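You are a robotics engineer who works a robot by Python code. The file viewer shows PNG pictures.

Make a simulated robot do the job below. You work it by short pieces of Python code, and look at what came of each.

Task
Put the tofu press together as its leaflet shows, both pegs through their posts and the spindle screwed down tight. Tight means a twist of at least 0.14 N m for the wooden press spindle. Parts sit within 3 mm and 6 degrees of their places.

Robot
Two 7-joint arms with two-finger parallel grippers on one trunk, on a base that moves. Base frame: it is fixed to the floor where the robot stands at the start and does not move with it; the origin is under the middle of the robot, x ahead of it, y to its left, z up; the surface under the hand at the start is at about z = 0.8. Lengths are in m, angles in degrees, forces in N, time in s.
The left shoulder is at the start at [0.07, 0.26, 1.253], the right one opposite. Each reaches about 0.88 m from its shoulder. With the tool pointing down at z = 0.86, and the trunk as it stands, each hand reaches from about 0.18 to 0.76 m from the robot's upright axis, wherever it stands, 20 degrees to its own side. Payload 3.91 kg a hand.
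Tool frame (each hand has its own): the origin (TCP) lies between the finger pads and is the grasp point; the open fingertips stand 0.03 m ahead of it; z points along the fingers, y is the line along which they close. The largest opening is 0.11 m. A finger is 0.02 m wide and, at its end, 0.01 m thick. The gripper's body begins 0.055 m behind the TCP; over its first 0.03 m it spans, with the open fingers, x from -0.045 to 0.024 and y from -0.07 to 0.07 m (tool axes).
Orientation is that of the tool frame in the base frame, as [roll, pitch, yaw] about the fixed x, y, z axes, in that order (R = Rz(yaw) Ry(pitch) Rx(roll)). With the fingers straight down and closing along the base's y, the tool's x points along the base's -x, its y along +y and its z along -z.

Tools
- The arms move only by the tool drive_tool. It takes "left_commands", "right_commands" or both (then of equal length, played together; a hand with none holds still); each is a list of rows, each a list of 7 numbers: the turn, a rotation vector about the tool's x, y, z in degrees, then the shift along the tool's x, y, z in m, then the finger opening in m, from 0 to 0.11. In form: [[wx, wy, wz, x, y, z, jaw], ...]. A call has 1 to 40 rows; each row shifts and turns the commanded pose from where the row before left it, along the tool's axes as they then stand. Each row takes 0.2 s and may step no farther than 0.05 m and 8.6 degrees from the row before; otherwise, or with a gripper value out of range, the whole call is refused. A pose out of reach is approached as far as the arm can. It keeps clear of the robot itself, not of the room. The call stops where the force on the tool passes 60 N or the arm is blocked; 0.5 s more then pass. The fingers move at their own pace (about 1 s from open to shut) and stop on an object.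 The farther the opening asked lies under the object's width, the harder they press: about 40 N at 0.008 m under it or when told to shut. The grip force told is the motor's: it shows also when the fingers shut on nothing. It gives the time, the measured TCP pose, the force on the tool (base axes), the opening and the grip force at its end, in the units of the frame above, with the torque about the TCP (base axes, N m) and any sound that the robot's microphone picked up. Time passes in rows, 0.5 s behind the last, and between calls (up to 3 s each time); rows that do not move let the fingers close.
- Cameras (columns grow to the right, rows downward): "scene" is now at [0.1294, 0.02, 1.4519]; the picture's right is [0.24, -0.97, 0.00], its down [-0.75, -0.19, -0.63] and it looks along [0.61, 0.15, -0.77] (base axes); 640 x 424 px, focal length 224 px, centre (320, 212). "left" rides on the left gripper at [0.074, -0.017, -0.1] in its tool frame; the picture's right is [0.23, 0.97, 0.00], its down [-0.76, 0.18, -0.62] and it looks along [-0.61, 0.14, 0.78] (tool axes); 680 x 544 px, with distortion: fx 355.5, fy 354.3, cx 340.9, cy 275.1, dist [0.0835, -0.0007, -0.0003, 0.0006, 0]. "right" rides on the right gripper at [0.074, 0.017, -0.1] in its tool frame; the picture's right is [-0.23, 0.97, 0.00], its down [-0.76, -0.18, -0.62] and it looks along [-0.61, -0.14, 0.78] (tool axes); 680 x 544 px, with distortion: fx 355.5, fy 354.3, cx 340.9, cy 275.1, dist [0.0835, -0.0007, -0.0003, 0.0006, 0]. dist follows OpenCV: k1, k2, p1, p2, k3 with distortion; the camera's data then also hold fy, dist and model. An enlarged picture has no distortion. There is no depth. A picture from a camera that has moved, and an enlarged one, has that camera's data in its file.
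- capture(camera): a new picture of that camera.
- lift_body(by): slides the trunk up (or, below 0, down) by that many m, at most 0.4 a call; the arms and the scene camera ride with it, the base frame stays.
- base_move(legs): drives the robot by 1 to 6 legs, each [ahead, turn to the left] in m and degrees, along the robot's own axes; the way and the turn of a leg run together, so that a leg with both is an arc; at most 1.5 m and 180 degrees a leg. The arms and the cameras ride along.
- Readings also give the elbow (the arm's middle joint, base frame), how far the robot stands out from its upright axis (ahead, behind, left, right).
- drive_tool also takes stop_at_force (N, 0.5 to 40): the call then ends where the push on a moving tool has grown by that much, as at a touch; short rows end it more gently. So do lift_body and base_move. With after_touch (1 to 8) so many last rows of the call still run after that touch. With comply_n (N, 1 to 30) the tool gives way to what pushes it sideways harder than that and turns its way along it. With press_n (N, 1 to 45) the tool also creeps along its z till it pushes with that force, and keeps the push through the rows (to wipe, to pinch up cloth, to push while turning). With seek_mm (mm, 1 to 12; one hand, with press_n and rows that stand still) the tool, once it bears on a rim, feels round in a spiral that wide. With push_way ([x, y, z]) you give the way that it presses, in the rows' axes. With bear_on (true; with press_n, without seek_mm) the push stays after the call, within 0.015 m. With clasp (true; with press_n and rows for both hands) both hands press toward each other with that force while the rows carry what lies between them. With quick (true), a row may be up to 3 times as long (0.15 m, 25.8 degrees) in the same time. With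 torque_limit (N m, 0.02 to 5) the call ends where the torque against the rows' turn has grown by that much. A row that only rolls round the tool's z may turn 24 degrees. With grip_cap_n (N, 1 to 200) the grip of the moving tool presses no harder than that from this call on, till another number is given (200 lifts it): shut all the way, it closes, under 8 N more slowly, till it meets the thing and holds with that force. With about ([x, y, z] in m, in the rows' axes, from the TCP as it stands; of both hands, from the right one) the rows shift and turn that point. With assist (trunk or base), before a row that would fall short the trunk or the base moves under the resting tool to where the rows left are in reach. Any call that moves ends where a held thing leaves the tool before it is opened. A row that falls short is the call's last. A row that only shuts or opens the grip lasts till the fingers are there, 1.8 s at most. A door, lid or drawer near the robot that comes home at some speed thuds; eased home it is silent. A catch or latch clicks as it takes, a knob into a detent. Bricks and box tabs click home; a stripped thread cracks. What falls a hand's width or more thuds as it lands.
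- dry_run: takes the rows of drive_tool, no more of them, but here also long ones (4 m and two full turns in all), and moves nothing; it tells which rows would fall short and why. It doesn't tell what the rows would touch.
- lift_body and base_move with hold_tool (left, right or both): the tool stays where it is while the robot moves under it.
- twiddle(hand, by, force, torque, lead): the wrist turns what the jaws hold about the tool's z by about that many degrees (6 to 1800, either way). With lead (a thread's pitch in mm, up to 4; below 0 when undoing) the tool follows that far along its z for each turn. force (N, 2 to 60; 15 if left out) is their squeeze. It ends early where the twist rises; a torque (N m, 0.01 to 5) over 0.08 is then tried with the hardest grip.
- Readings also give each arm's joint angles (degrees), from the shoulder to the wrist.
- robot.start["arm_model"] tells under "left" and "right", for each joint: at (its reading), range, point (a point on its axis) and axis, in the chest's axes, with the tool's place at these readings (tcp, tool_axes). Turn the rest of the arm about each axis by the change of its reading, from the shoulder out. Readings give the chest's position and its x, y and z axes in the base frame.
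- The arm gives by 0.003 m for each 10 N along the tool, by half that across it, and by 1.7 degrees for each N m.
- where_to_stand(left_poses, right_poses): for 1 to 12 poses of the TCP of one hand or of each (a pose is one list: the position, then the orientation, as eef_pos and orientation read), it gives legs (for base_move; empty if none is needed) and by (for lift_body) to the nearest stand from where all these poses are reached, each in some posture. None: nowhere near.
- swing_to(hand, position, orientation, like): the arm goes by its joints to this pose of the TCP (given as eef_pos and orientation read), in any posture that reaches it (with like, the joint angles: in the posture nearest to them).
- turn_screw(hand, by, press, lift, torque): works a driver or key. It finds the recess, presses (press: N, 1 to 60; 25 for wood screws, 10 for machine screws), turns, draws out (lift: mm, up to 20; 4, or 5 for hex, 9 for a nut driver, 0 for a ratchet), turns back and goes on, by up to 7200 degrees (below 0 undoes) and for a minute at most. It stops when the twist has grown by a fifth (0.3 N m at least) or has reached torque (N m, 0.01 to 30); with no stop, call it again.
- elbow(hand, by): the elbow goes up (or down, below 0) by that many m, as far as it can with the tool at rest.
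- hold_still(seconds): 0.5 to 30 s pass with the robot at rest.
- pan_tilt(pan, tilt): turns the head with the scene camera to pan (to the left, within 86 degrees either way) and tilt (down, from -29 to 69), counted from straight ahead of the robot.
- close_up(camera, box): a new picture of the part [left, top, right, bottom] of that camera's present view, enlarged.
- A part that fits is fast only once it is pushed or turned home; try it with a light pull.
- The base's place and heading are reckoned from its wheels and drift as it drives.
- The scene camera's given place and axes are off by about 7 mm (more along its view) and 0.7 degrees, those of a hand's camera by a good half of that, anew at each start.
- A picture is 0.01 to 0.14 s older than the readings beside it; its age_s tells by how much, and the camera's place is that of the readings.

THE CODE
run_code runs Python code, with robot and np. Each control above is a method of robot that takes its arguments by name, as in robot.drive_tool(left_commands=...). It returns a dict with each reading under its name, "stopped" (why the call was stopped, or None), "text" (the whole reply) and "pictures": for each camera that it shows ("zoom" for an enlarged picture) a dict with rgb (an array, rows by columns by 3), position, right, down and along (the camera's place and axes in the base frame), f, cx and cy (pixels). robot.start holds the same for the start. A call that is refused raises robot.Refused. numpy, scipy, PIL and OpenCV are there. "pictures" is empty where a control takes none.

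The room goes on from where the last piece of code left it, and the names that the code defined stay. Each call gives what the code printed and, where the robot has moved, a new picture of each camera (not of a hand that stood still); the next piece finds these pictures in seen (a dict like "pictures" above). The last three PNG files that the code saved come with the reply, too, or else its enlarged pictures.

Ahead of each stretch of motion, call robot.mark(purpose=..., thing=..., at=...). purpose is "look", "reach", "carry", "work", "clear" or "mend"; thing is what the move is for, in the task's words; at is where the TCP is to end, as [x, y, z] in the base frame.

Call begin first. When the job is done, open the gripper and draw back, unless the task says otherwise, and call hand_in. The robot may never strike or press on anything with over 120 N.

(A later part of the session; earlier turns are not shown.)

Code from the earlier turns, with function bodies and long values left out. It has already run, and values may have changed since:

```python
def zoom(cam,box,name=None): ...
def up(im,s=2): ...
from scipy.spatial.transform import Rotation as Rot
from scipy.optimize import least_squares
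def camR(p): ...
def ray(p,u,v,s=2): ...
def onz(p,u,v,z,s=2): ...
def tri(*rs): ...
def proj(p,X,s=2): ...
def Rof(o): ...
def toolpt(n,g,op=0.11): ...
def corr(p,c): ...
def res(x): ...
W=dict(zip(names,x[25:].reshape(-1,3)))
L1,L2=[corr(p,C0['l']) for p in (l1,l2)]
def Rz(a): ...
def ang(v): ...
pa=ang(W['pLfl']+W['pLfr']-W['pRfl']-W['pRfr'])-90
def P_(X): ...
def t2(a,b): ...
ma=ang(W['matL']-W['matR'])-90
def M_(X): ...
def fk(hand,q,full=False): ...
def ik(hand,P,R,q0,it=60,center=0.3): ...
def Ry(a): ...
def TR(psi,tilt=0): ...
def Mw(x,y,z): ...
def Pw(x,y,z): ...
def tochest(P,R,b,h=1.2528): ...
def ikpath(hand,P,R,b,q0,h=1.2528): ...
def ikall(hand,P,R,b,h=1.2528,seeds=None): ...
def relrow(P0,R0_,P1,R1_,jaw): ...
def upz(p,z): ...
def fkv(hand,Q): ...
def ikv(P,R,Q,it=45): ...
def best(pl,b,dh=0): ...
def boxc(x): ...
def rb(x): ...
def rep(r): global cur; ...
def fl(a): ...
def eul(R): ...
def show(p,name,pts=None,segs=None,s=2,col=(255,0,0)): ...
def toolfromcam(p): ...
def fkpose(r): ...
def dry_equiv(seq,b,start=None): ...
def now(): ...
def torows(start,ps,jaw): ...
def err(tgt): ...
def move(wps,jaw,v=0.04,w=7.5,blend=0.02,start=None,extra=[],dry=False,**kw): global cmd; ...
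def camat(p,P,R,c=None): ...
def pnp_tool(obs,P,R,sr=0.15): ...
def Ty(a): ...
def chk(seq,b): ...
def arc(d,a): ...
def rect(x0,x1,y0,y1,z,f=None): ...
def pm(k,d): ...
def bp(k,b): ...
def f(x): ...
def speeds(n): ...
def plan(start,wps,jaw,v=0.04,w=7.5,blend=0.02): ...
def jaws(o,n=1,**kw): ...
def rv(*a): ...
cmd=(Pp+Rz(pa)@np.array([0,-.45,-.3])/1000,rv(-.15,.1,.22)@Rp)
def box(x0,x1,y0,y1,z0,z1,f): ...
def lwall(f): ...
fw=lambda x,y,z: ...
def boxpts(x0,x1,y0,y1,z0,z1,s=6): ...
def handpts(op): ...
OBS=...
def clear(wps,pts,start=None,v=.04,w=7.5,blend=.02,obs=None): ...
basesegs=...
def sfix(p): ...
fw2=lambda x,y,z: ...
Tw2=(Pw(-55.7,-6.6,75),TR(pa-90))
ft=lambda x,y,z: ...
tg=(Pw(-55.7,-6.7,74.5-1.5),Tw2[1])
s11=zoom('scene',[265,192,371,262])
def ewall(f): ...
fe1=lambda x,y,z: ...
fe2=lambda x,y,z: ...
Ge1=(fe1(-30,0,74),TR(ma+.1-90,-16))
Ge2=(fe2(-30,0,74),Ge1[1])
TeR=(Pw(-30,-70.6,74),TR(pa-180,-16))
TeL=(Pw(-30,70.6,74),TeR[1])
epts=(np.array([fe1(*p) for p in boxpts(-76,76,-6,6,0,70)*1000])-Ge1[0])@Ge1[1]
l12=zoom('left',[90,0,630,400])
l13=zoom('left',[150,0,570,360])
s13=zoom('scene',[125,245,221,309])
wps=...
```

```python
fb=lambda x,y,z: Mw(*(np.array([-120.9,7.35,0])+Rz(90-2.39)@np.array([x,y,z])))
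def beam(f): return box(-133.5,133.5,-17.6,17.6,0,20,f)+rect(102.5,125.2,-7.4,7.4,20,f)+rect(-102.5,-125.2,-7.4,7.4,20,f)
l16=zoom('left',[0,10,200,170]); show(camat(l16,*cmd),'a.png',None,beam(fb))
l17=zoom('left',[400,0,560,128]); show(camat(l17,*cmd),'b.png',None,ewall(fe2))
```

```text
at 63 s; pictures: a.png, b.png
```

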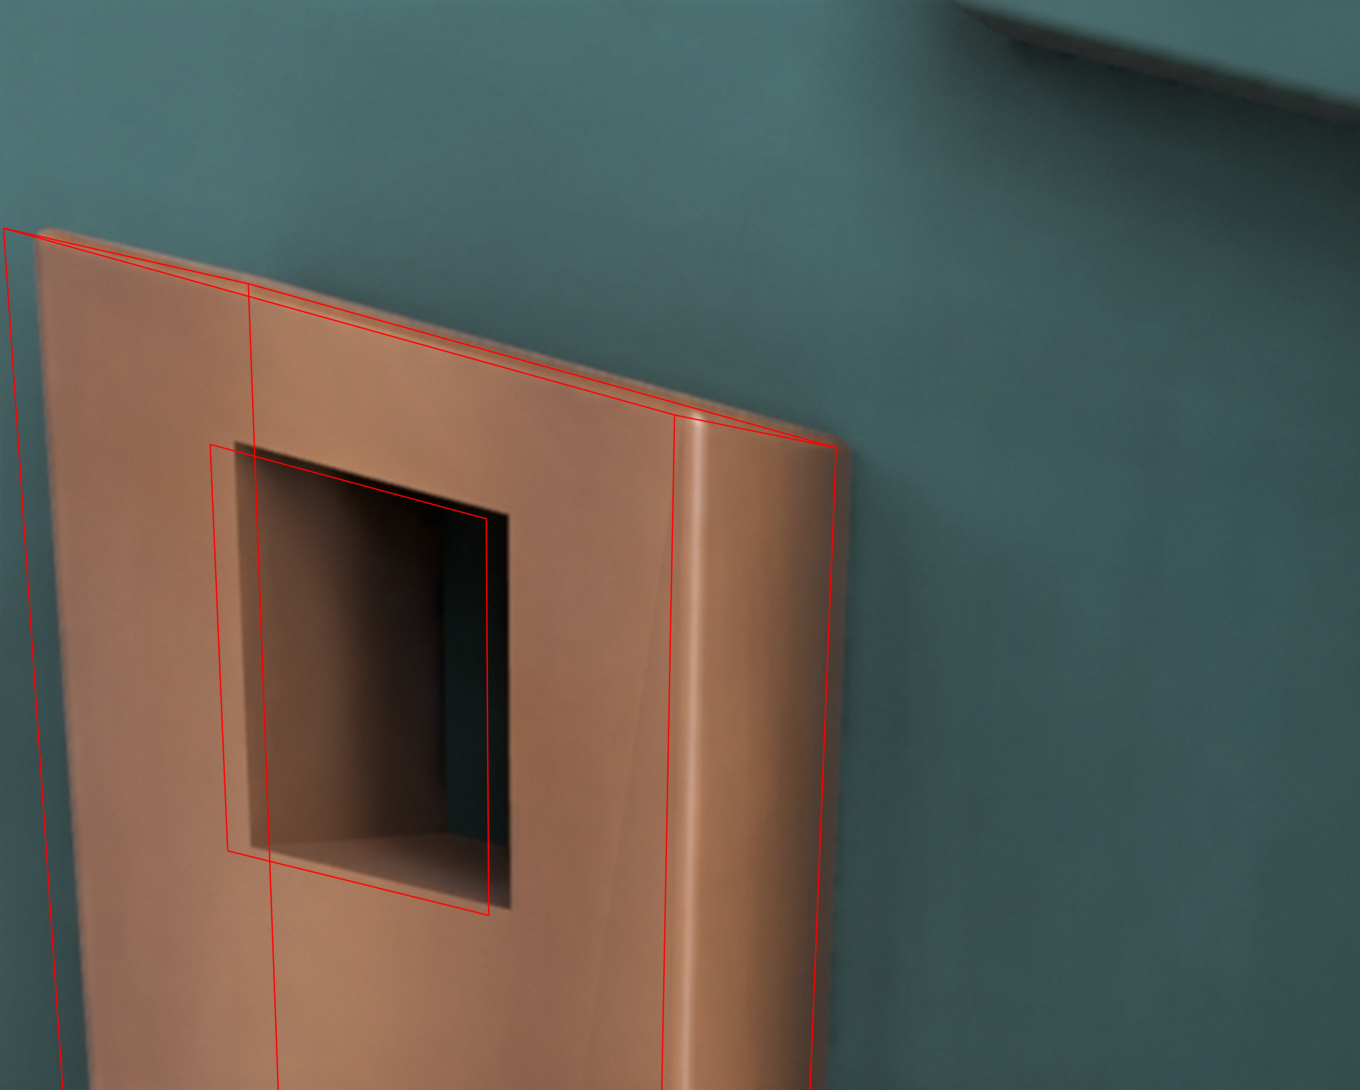

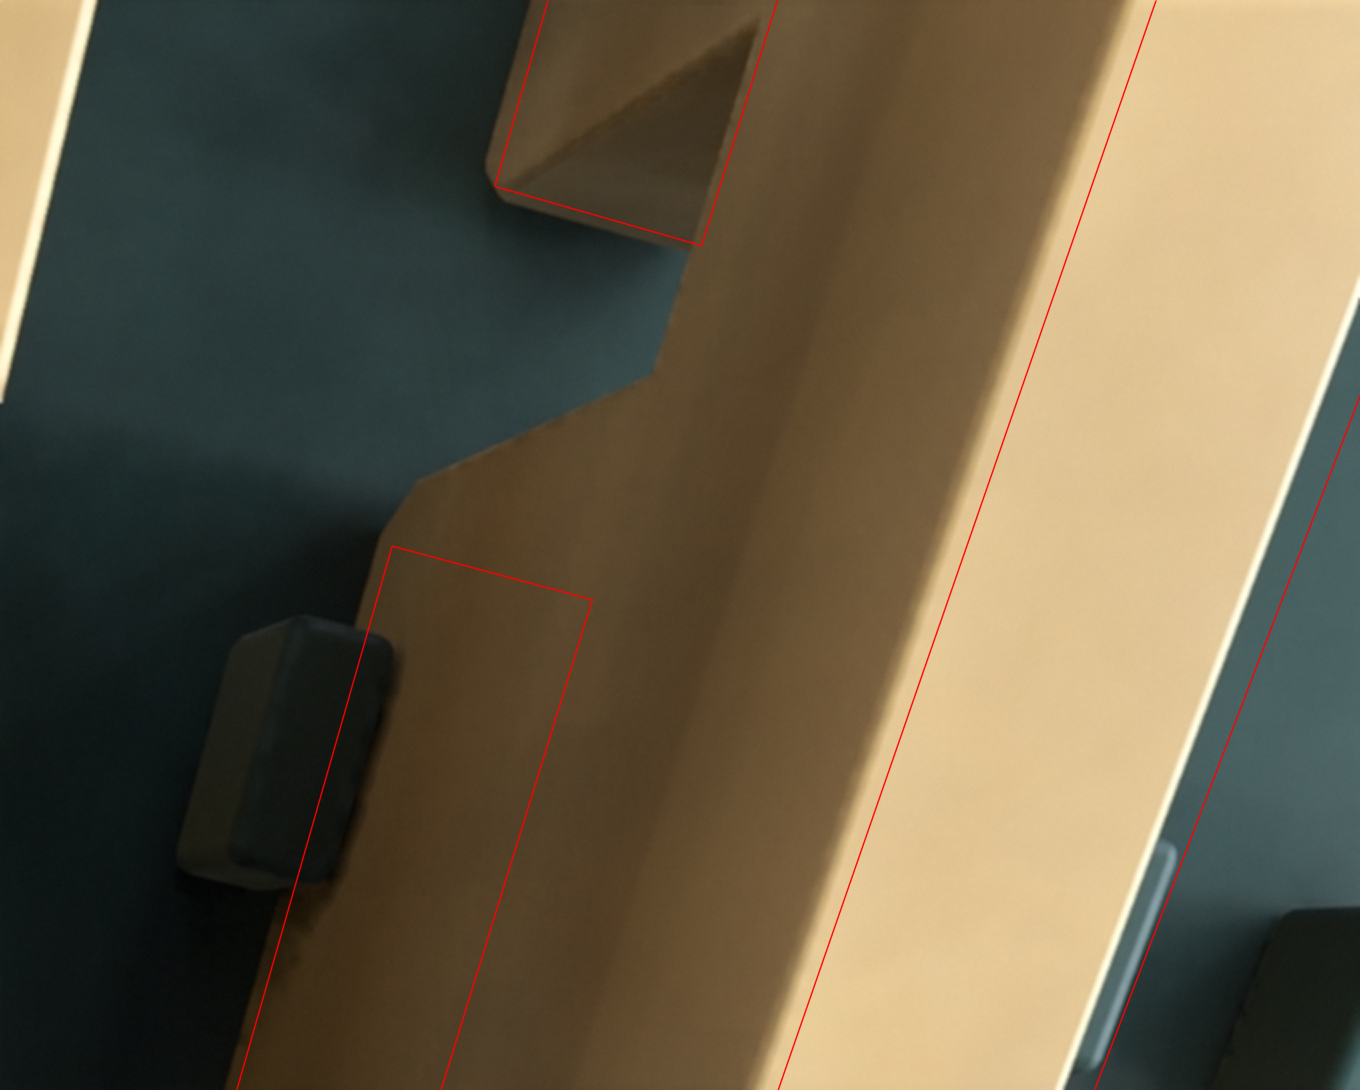

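```python
def pnp_tool(obs,P,R,sr=0.15,lines=[]):
    def f(x):
        Rr=Rot.from_rotvec(x[3:]).as_matrix()@R;r=[]
        for p,X,uv in obs: r+=list((proj(camat(p,P+x[:3],Rr),X)[0]-uv)/2)
        for p,A,B,uv in lines:
            a,b=proj(camat(p,P+x[:3],Rr),np.array([A,B]));d=(b-a)/np.linalg.norm(b-a);e=np.array(uv)-a;r.append((d[0]*e[1]-d[1]*e[0])/2)
        return np.r_[r,x[3:]/np.radians(sr),x[:3]/.02]
    s=least_squares(f,np.zeros(6),x_scale=1e-3);print('  pnp d mm',(s.x[:3]*1000).round(2),'deg',np.degrees(s.x[3:]).round(2),'rms',round(2*np.sqrt(np.mean(s.fun[:-6]**2)),2))
    return P+s.x[:3],Rot.from_rotvec(s.x[3:]).as_matrix()@R
est=pnp_tool([(l16,fb(125.2,7.4,20),(234,442)),(l16,fb(125.2,-7.4,20),(509,514)),(l16,fb(102.5,-7.4,20),(511,909)),(l16,fb(102.5,7.4,20),(251,847)),(l17,fe2(47.4,5.8,0),(380,543))],*cmd,
 lines=[(l13,fe2(0,5.8,70),fe2(30,5.8,70),(1197,0)),(l13,fe2(0,-5.8,70),fe2(30,-5.8,70),(1322,0)),(l13,fe2(0,-5.8,70),fe2(30,-5.8,70),(918,1078)),(l13,fe1(0,-5.8,70),fe1(30,-5.8,70),(836,0)),(l13,fe1(0,-5.8,70),fe1(30,-5.8,70),(590,1028))])
def hold(f,pose): 
    P,R=pose
    return lambda x,y,z: R.T@(f(x,y,z)-P)
he=hold(fe1,est); ft=lambda x,y,z: cmd[0]+cmd[1]@he(x,y,z)
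def target(h,Pc,Rw):
    Ro=np.array([h(1000,0,0)-h(0,0,0),h(0,1000,0)-h(0,0,0),h(0,0,1000)-h(0,0,0)]).T;R=Rw@Ro.T;return Pc-R@h(0,0,0),R
TeR=target(he,Pw(0,-70.6,0),Rz(pa));print(P_(TeR[0]),eul(TeR[1]))
robot.mark(purpose='carry',thing='first end wall into the right slots of the long walls',at=fl(TeR[0]))
wps=[(Ge1[0]+[0,0,.13],Ge1[1]),(Mw(-50,-100,245),TR(-115,-16)),(Pw(-50,90,250),TR(-155,-16)),(TeR[0]+[0,0.004,.165],TeR[1]),(TeR[0]+[0,0,.080],TeR[1])]
move(wps,0.0,blend=.03)
walls=lwall(lambda x,y,z:Pw(-55.7+y,x,z))+lwall(lambda x,y,z:Pw(55.7+y,x,z))
l14=zoom('left',[20,0,520,380]); show(camat(l14,*cmd),'a.png',[W['pinL'],W['pinR']],walls+ewall(ft))
s11=zoom('scene',[270,195,376,265]); show(sfix(s11),'c.png',None,walls+ewall(ft))
```

```text
pnp d mm [ 0.15 -0.48  2.14] deg [ 0.09  0.03 -0.07] rms 1.35
[-30.5 -70.6  76.1] [179.99955577846106, -16.09561504564323, 0.9907075970882515]
t 68.7 pos [0.635, -0.1313, 0.9813] ori [-179.6, -16.2, 0.7] F [0.6, 0.5, -1.0] T [-0.01, 0.04, 0.01] open 0.0114 grip 39.9 q [91.4, -0.8, -124.8, 80.3, -59.5, -8.8, 12.7] elb [0.5657, 0.0618, 1.3659] stopped None
["left joints allow a turn about the tool's z of: [190.0, -170.0]"]
  tool err mm [-2.19 -2.39 -0.52] deg [ 0.25 -0.14 -0.18]
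at 69 s; pictures: scene, left, a.png, c.png
```

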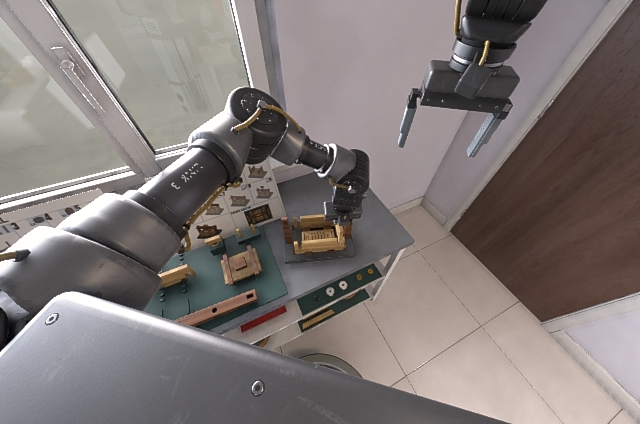

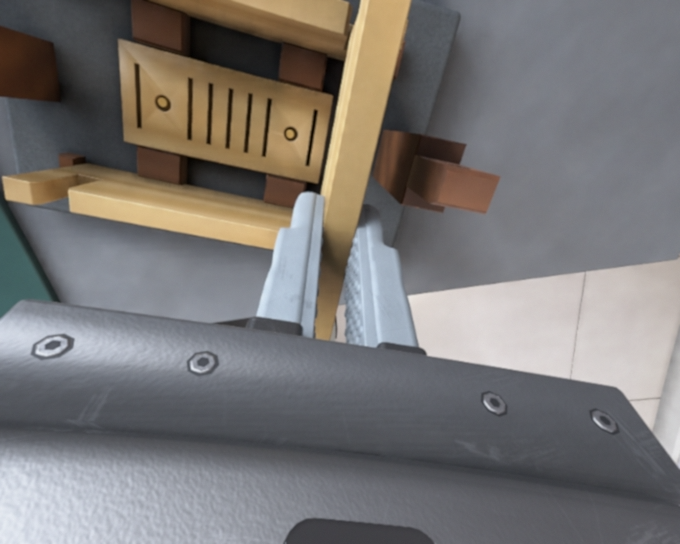

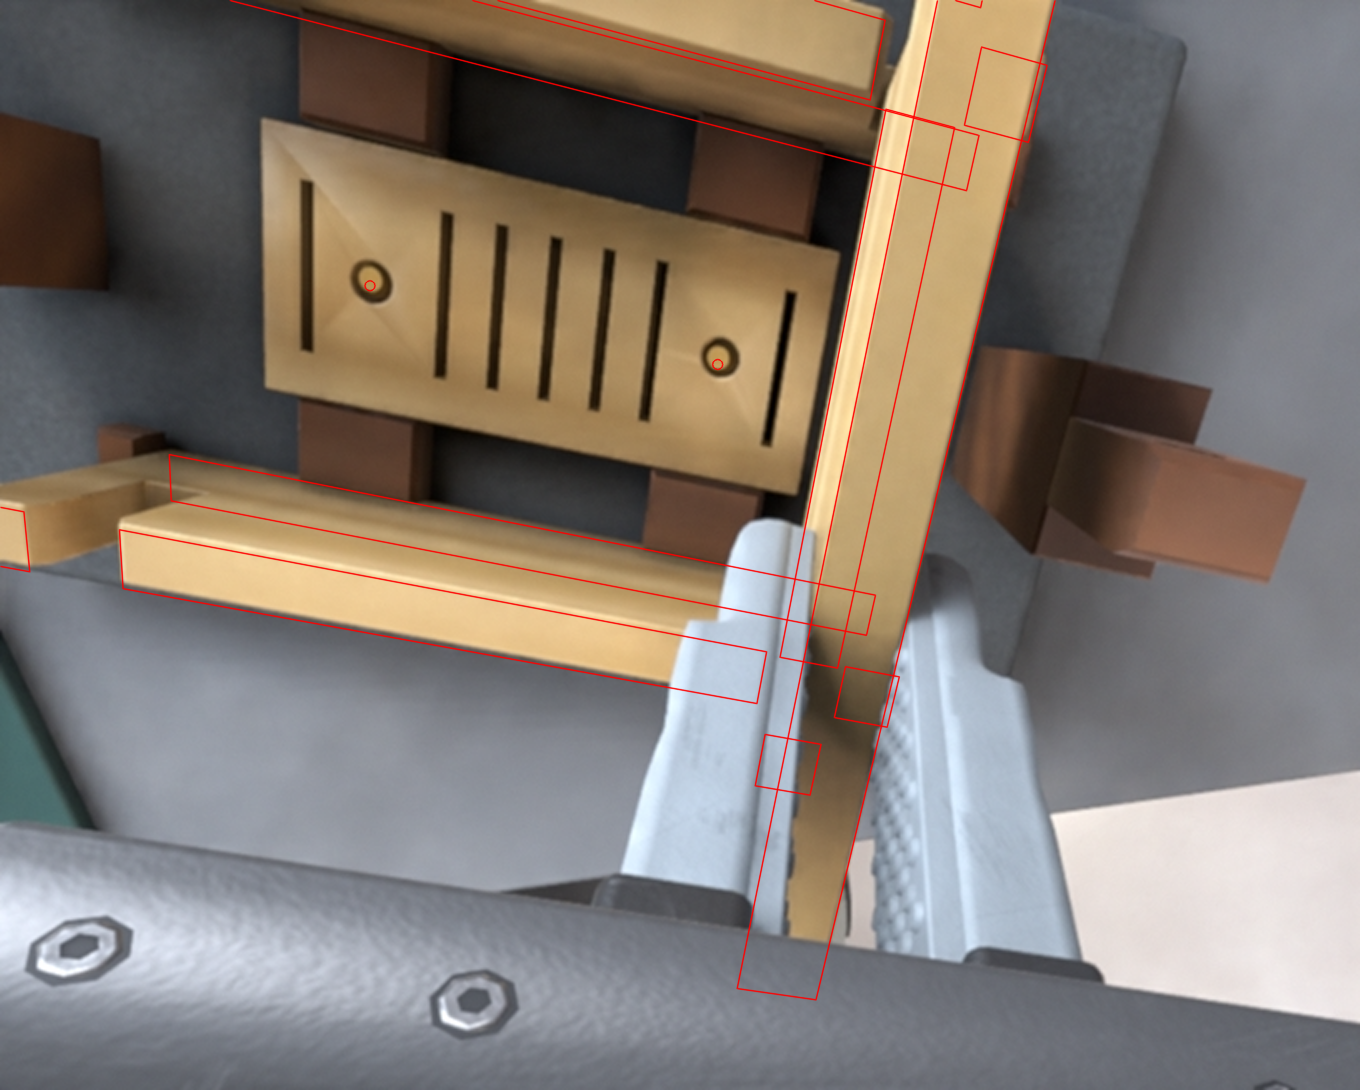

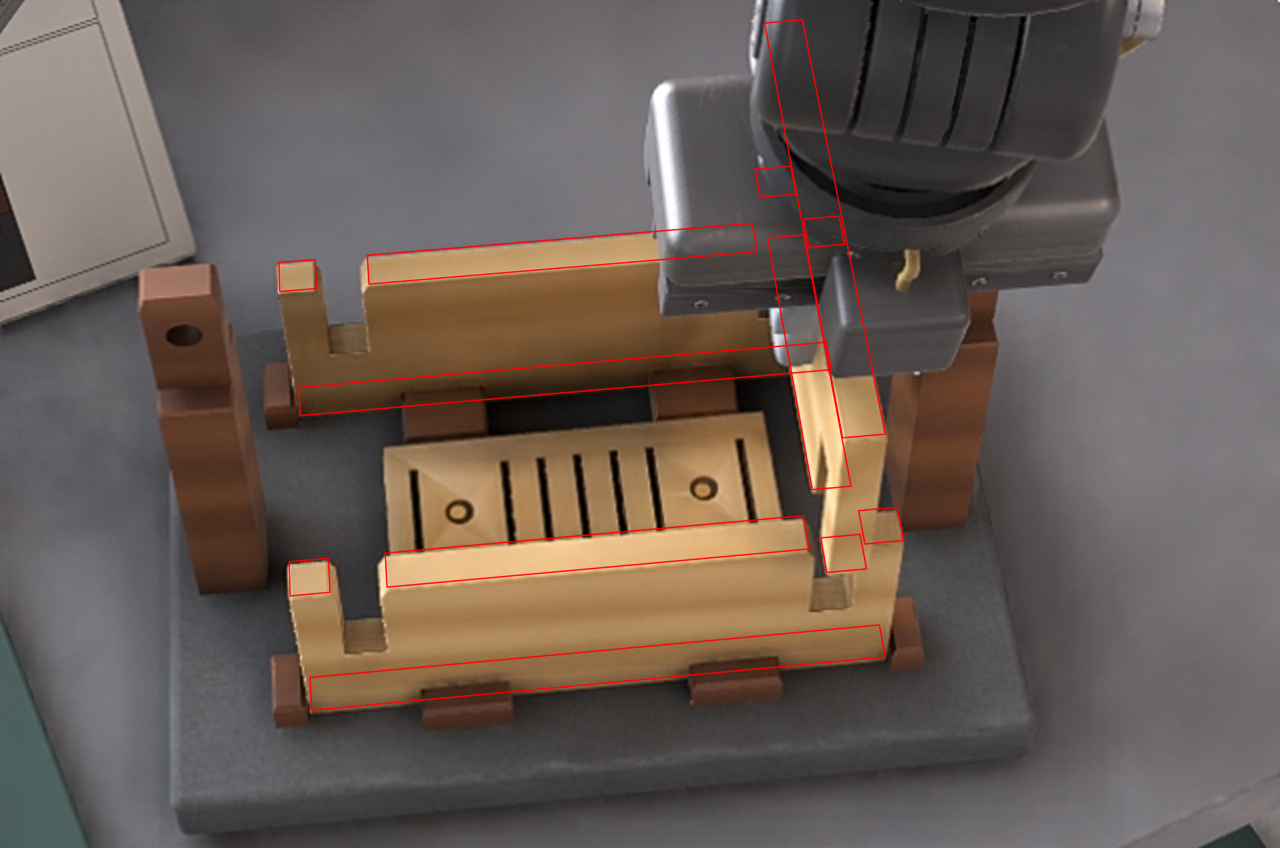

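```python
est=pnp_tool([(l14,Pw(0,39.9,11),(369,279)),(l14,Pw(0,-39.9,11),(719,357)),(l14,Pw(-49.9,62.3,70),(120,524)),(l14,Pw(-61.5,62.3,70),(123,584)),(l14,Pw(49.9,-62.3,70),(873,91)),(l14,Pw(61.5,-62.3,70),(885,11)),(l14,Pw(15.5,103,0),(99,139)),(l14,Pw(-15.5,103,0),(108,289))],*cmd)
est=(cmd[0]+np.array([-.001,0,0]),rv(.1,0,-.1)@cmd[1])
r=move([(TeR[0]+[0,0,.072],TeR[1]),(TeR[0]+[0,0,-.0015],TeR[1])],0.0,v=0.005,start=est,blend=0,stop_at_force=6)
s11=zoom('scene',[270,195,376,265]); show(sfix(s11),'c.png',None,walls+ewall(lambda x,y,z:Pw(x,y-70.6,z)))
```

```text
pnp d mm [-1.23 -0.03  0.07] deg [ 0.03  0.07 -0.03] rms 1.03
t 73.0 pos [0.6361, -0.132, 0.9003] ori [-179.8, -16.2, 0.8] F [-1.5, 0.3, 1.6] T [-0.02, 0.01, 0.0] open 0.0114 grip 40.2 q [80.9, -2.4, -125.9, 68.6, -55.3, -12.6, 5.1] elb [0.5533, 0.055, 1.2945] stopped None
["left joints allow a turn about the tool's z of: [190.0, -350.0]"]
  tool err mm [-1.46 -2.04  0.48] deg [ 0.16 -0.05 -0.12]
at 73 s; pictures: scene, left, c.png
```

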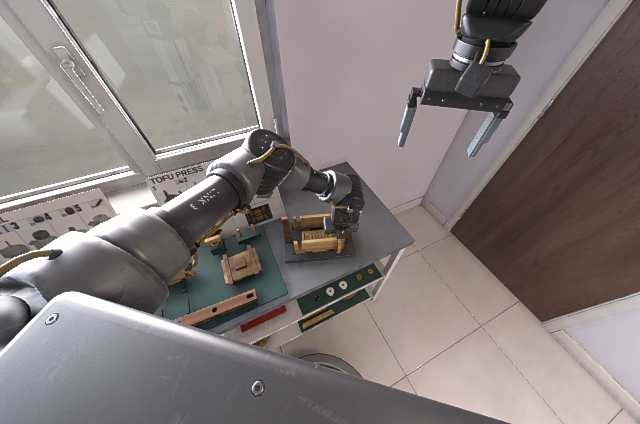

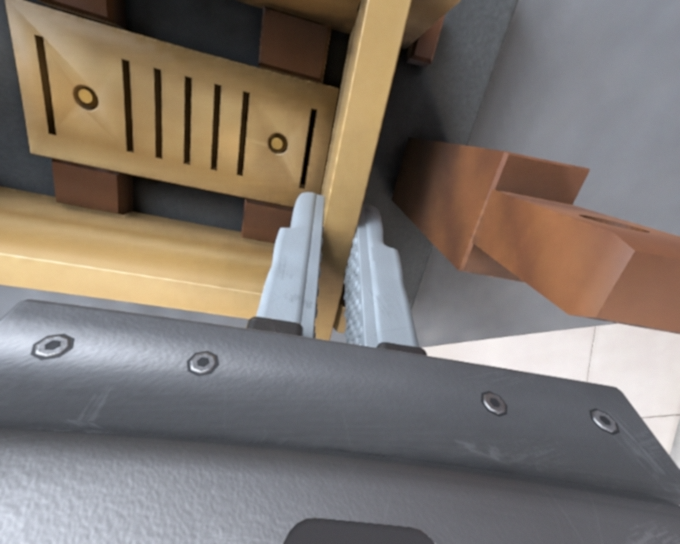

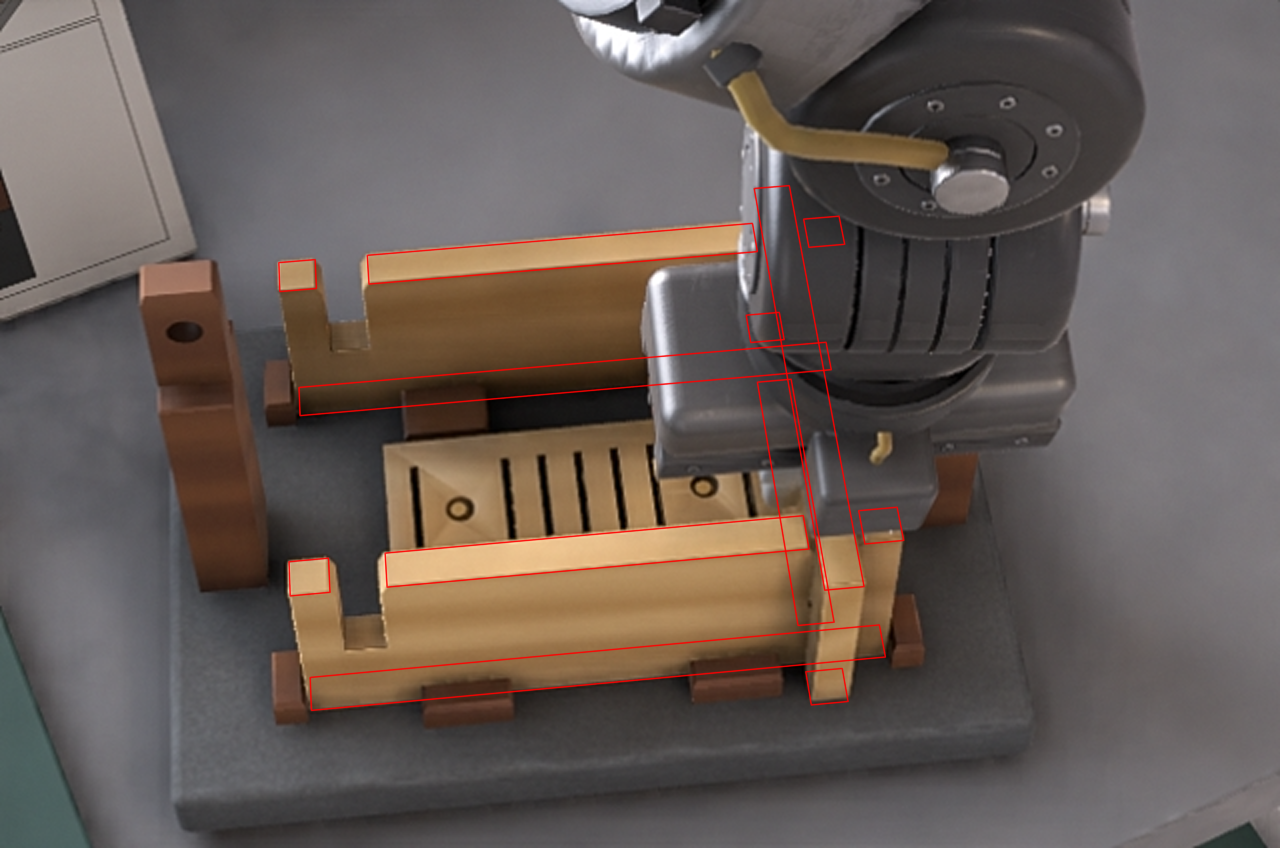

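```python
OBS.update(endR=(-76,76,-76.6,-64.6,0,70))
wps=[(cmd[0]+[0,0,.06],cmd[1]),(Pw(-80,0,185),TR(-163,-16)),(Pw(-110,200,185),TR(-118,-16)),(Ge2[0]+[0,0,.10],Ge2[1]),(Ge2[0]+[0,0,.04],Ge2[1])]
c=clear(wps,handpts(.022),blend=.03);print(c)
robot.mark(purpose='clear',thing='first end wall',at=fl(cmd[0]+[0,0,.06]))
jaws(0.021)
robot.mark(purpose='reach',thing='second end wall',at=fl(Ge2[0]))
if c['tenL']>15: move(wps,lambda i,n:0.021 if i<6 else 0.028,blend=.03,v=.045)
l12=zoom('left',[90,0,630,400]); show(camat(l12,*cmd),'a.png',None,ewall(fe2)+beam(fb))
s11=zoom('scene',[270,195,376,265]); show(sfix(s11),'c.png',None,walls+ewall(lambda x,y,z:Pw(x,y-70.6,z)))
```

```text
{'postL': 77.1, 'postR': 8.1, 'tenL': 63.1, 'tenR': 15.2, 'wallN': 10.7, 'wallF': 62.3, 'endR': 5.0, 'leaflet': 122.0}
t 73.5 pos [0.6376, -0.1323, 0.899] ori [-179.7, -16.2, 0.8] F [-0.6, -0.2, -0.2] T [0.0, -0.03, 0.01] open 0.0208 grip 0.0 q [80.8, -2.4, -125.9, 68.5, -55.2, -12.7, 5.1] elb [0.5499, 0.0503, 1.295] stopped None
["left joints allow a turn about the tool's z of: [190.0, -350.0]"]
t 78.4 pos [0.5453, 0.4359, 0.922] ori [-179.9, -16.0, 110.8] F [0.6, -0.3, 0.4] T [-0.01, 0.04, 0.03] open 0.0282 grip 0.2 q [81.4, 72.0, -124.2, 100.7, -63.6, -16.0, 69.0] elb [0.4595, 0.5014, 1.3346] stopped None
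["left joints allow a turn about the tool's z of: [240.0, -100.0]"]
  tool err mm [ 0.63 -3.69  0.95] deg [-0.1  -0.02  0.14]
at 78 s; pictures: scene, left, a.png, c.png
```

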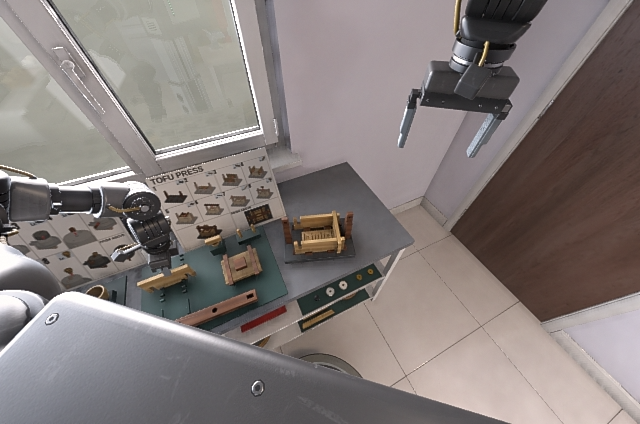

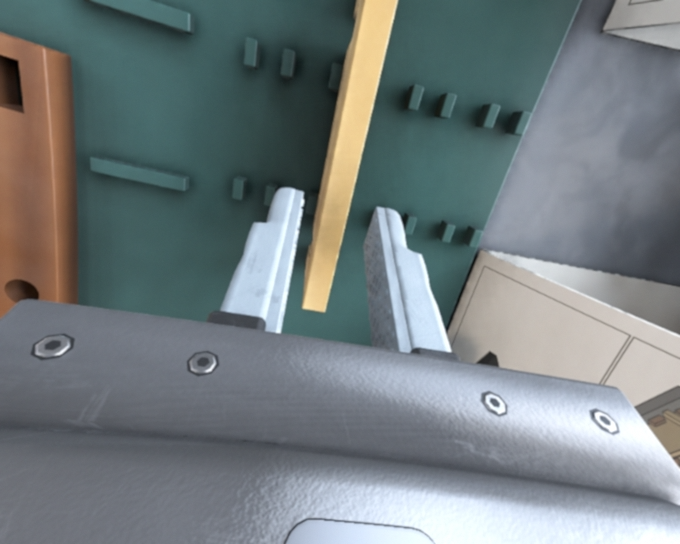

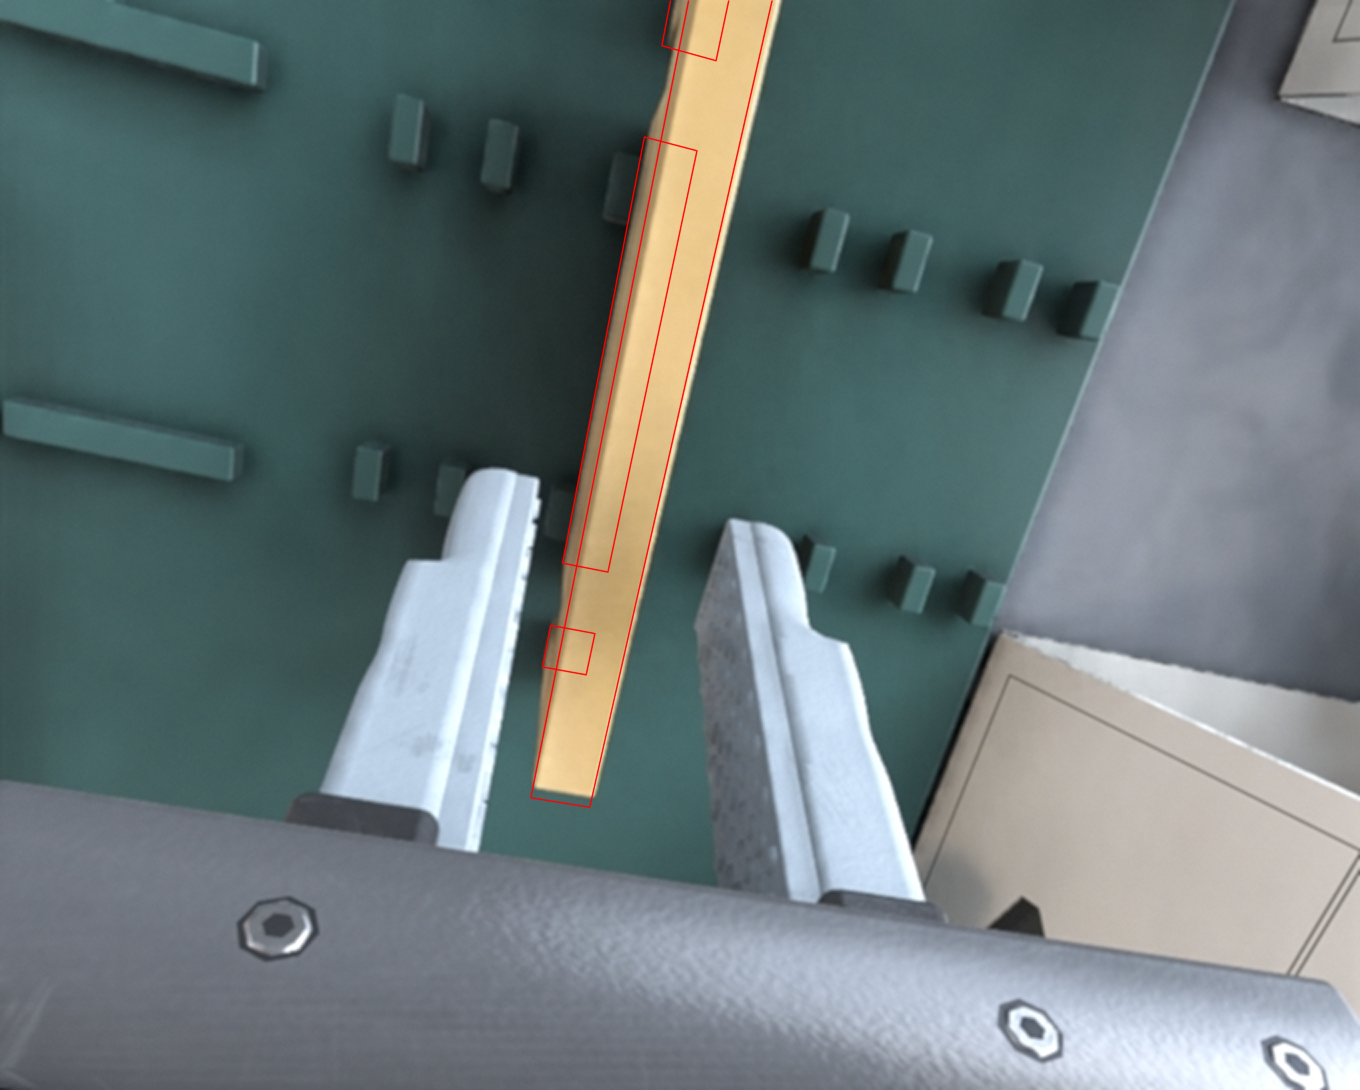

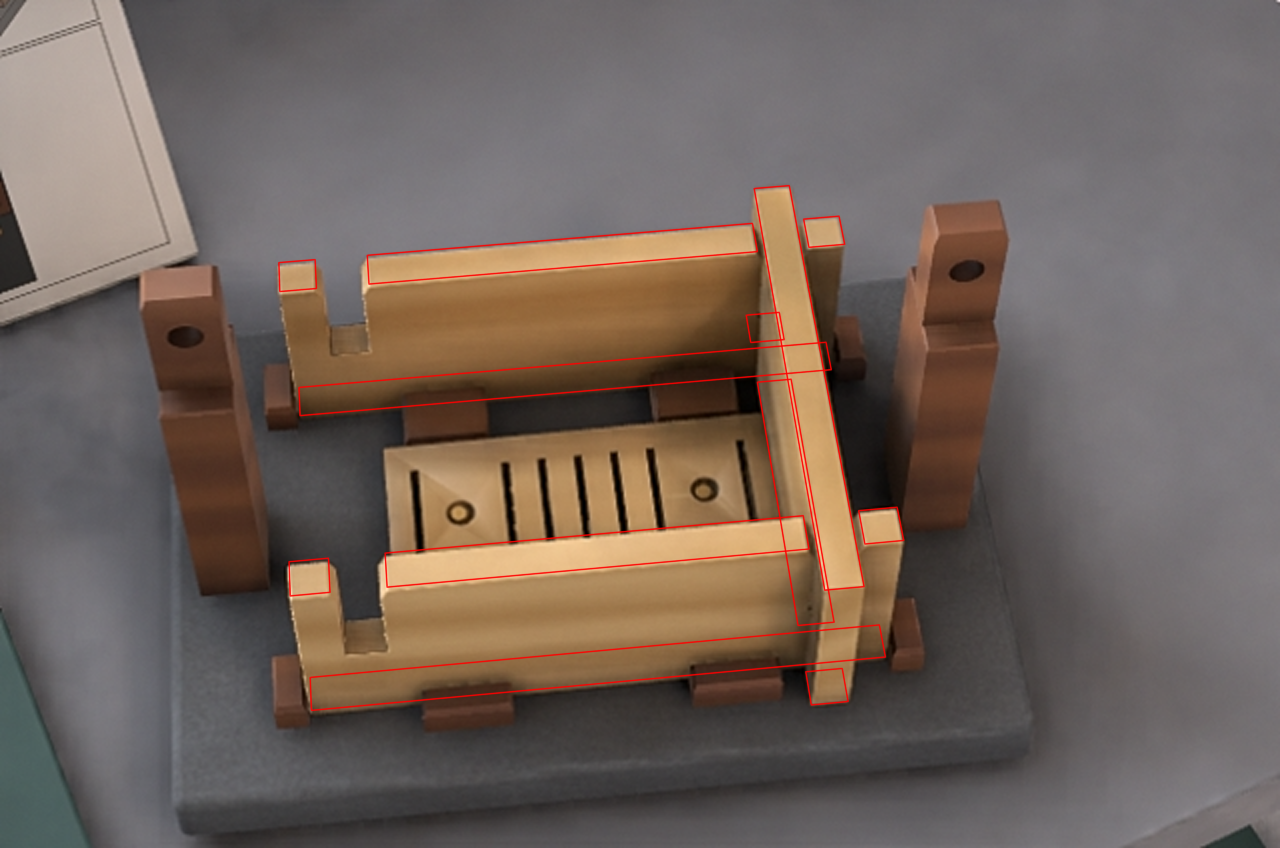

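```python
l13a=l13; esta=(he.__closure__[0].cell_contents,he.__closure__[1].cell_contents)
r=move([Ge2],0.028,v=0.015,start=(cmd[0]+Rz(ma)@np.array([-.0005,0,0]),cmd[1]))
jaws(0.0,2)
LA=camat(l13a,*esta)
print([ (M_(t[0]),t[1]) for t in [tri(ray(LA,409,66),ray(L1,766,252)),tri(ray(LA,402,128),ray(L1,733,258)),tri(ray(LA,338,668),ray(L1,373,317)),tri(ray(LA,346,620),ray(L1,407,310))]])
lm=[onz(LA,u,v,.8085+.008) for u,v in [(409,66),(402,128),(346,620),(338,668),(1329,326),(1299,403),(1154,746),(1130,805),(1284,773),(1256,829)]]
l13=zoom('left',[0,0,560,400]); show(camat(l13,*cmd),'a.png',lm,ewall(fe2)+beam(fb))
```

```text
t 80.0 pos [0.5463, 0.4361, 0.8827] ori [-179.9, -16.0, 110.8] F [0.5, 0.5, -0.1] T [-0.01, 0.01, -0.01] open 0.0282 grip 0.1 q [72.1, 68.9, -120.6, 94.7, -58.1, -16.5, 66.6] elb [0.4717, 0.4873, 1.3119] stopped None
["left joints allow a turn about the tool's z of: [240.0, -110.0]"]
  tool err mm [ 0.59 -1.52 -0.71] deg [-0.08  0.07  0.06]
t 80.9 pos [0.5459, 0.4364, 0.8817] ori [-179.9, -16.0, 110.7] F [-0.1, -0.3, 0.3] T [-0.02, -0.01, -0.04] open 0.0113 grip 40.1 q [72.1, 68.8, -120.6, 94.7, -58.0, -16.6, 66.7] elb [0.4695, 0.489, 1.3111] stopped None
["left joints allow a turn about the tool's z of: [240.0, -110.0]"]
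[(array([-39.9, 173. ,   7.6]), [0.4, 0.4]), (array([-39.7, 165.6,   7.5]), [0.2, 0.2]), (array([-39.3,  85.6,   7. ]), [0.3, 0.3]), (array([-39.3,  93.2,   4.5]), [0.4, 0.4])]
at 81 s; pictures: scene, left, a.png
```

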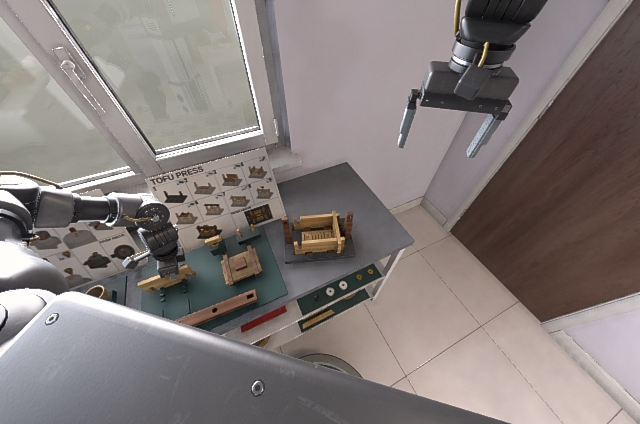

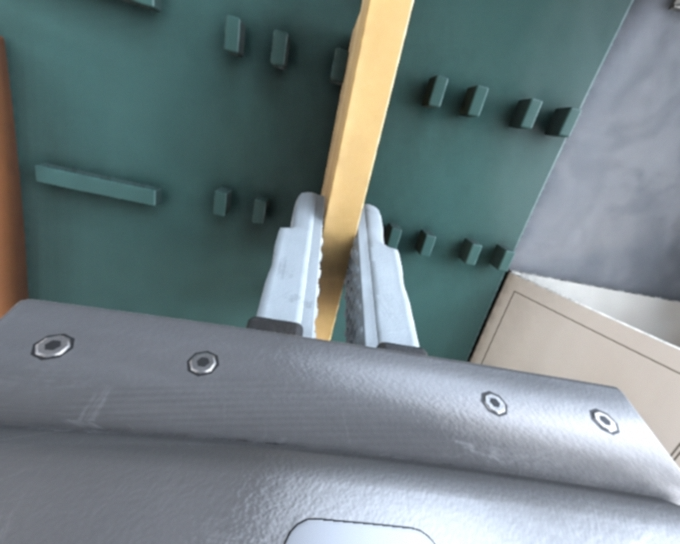

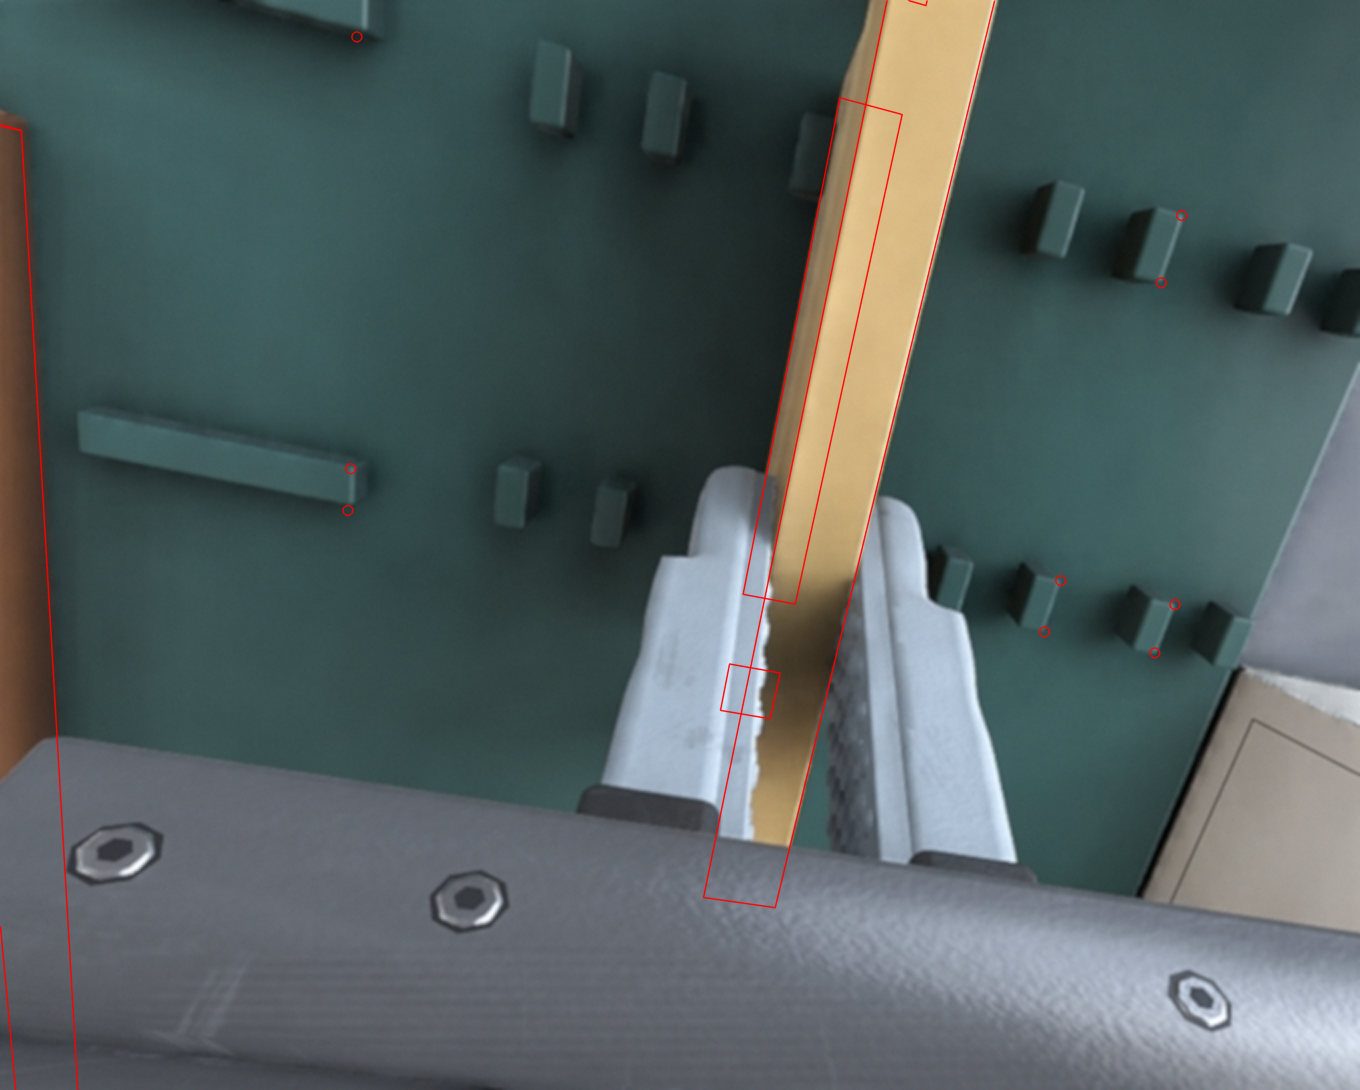

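```python
est=pnp_tool([(l13,lm[i],uv) for i,uv in [(1,(362,28)),(2,(353,462)),(3,(351,504)),(4,(1182,212)),(5,(1161,280)),(6,(1061,576)),(7,(1044,628)),(8,(1175,601)),(9,(1154,650))]],*cmd)
he=hold(fe2,est)
TeL=target(he,Pw(0,70.6,0),Rz(pa));print(P_(TeL[0]),eul(TeL[1]))
robot.mark(purpose='carry',thing='second end wall into the left slots of the long walls',at=fl(TeL[0]))
wps=[(Ge2[0]+[0,0,.12],Ge2[1]),(Mw(-10,-100,240),TR(-120,-16)),(TeL[0]+[0,0.0,.185],TeL[1]),(TeL[0]+[0,0,.080],TeL[1])]
c=clear(wps,np.vstack([epts,handpts(.012)]),blend=.03);print(c)
if c['tenL']>14: move(wps,0.0,blend=.03)
l14=zoom('left',[160,0,660,380]); show(camat(l14,*cmd),'a.png',[W['pinL'],W['pinR']],walls+ewall(ft))
s11=zoom('scene',[255,195,361,265]); show(sfix(s11),'c.png',None,walls+ewall(ft))
```

```text
pnp d mm [ 0.26 -0.88  0.91] deg [0.01 0.   0.19] rms 0.8
[-30.9  70.7  74.9] [179.99872324995772, -16.008837119178846, 1.2526230379660281]
{'postL': 26.2, 'postR': 159.5, 'tenL': 17.5, 'tenR': 137.0, 'wallN': 10.9, 'wallF': 10.9, 'endR': 129.6, 'leaflet': 95.5}
t 86.0 pos [0.6325, 0.01, 0.9808] ori [179.9, -16.1, 1.3] F [0.2, 0.3, 0.4] T [0.01, 0.02, 0.02] open 0.0113 grip 39.6 q [91.3, 20.8, -123.8, 102.2, -59.8, -21.3, 10.3] elb [0.5982, 0.1969, 1.366] stopped None
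["left joints allow a turn about the tool's z of: [190.0, -170.0]"]
  tool err mm [-1.13 -1.6  -1.12] deg [0.01 0.03 0.09]
at 86 s; pictures: scene, left, a.png, c.png
```

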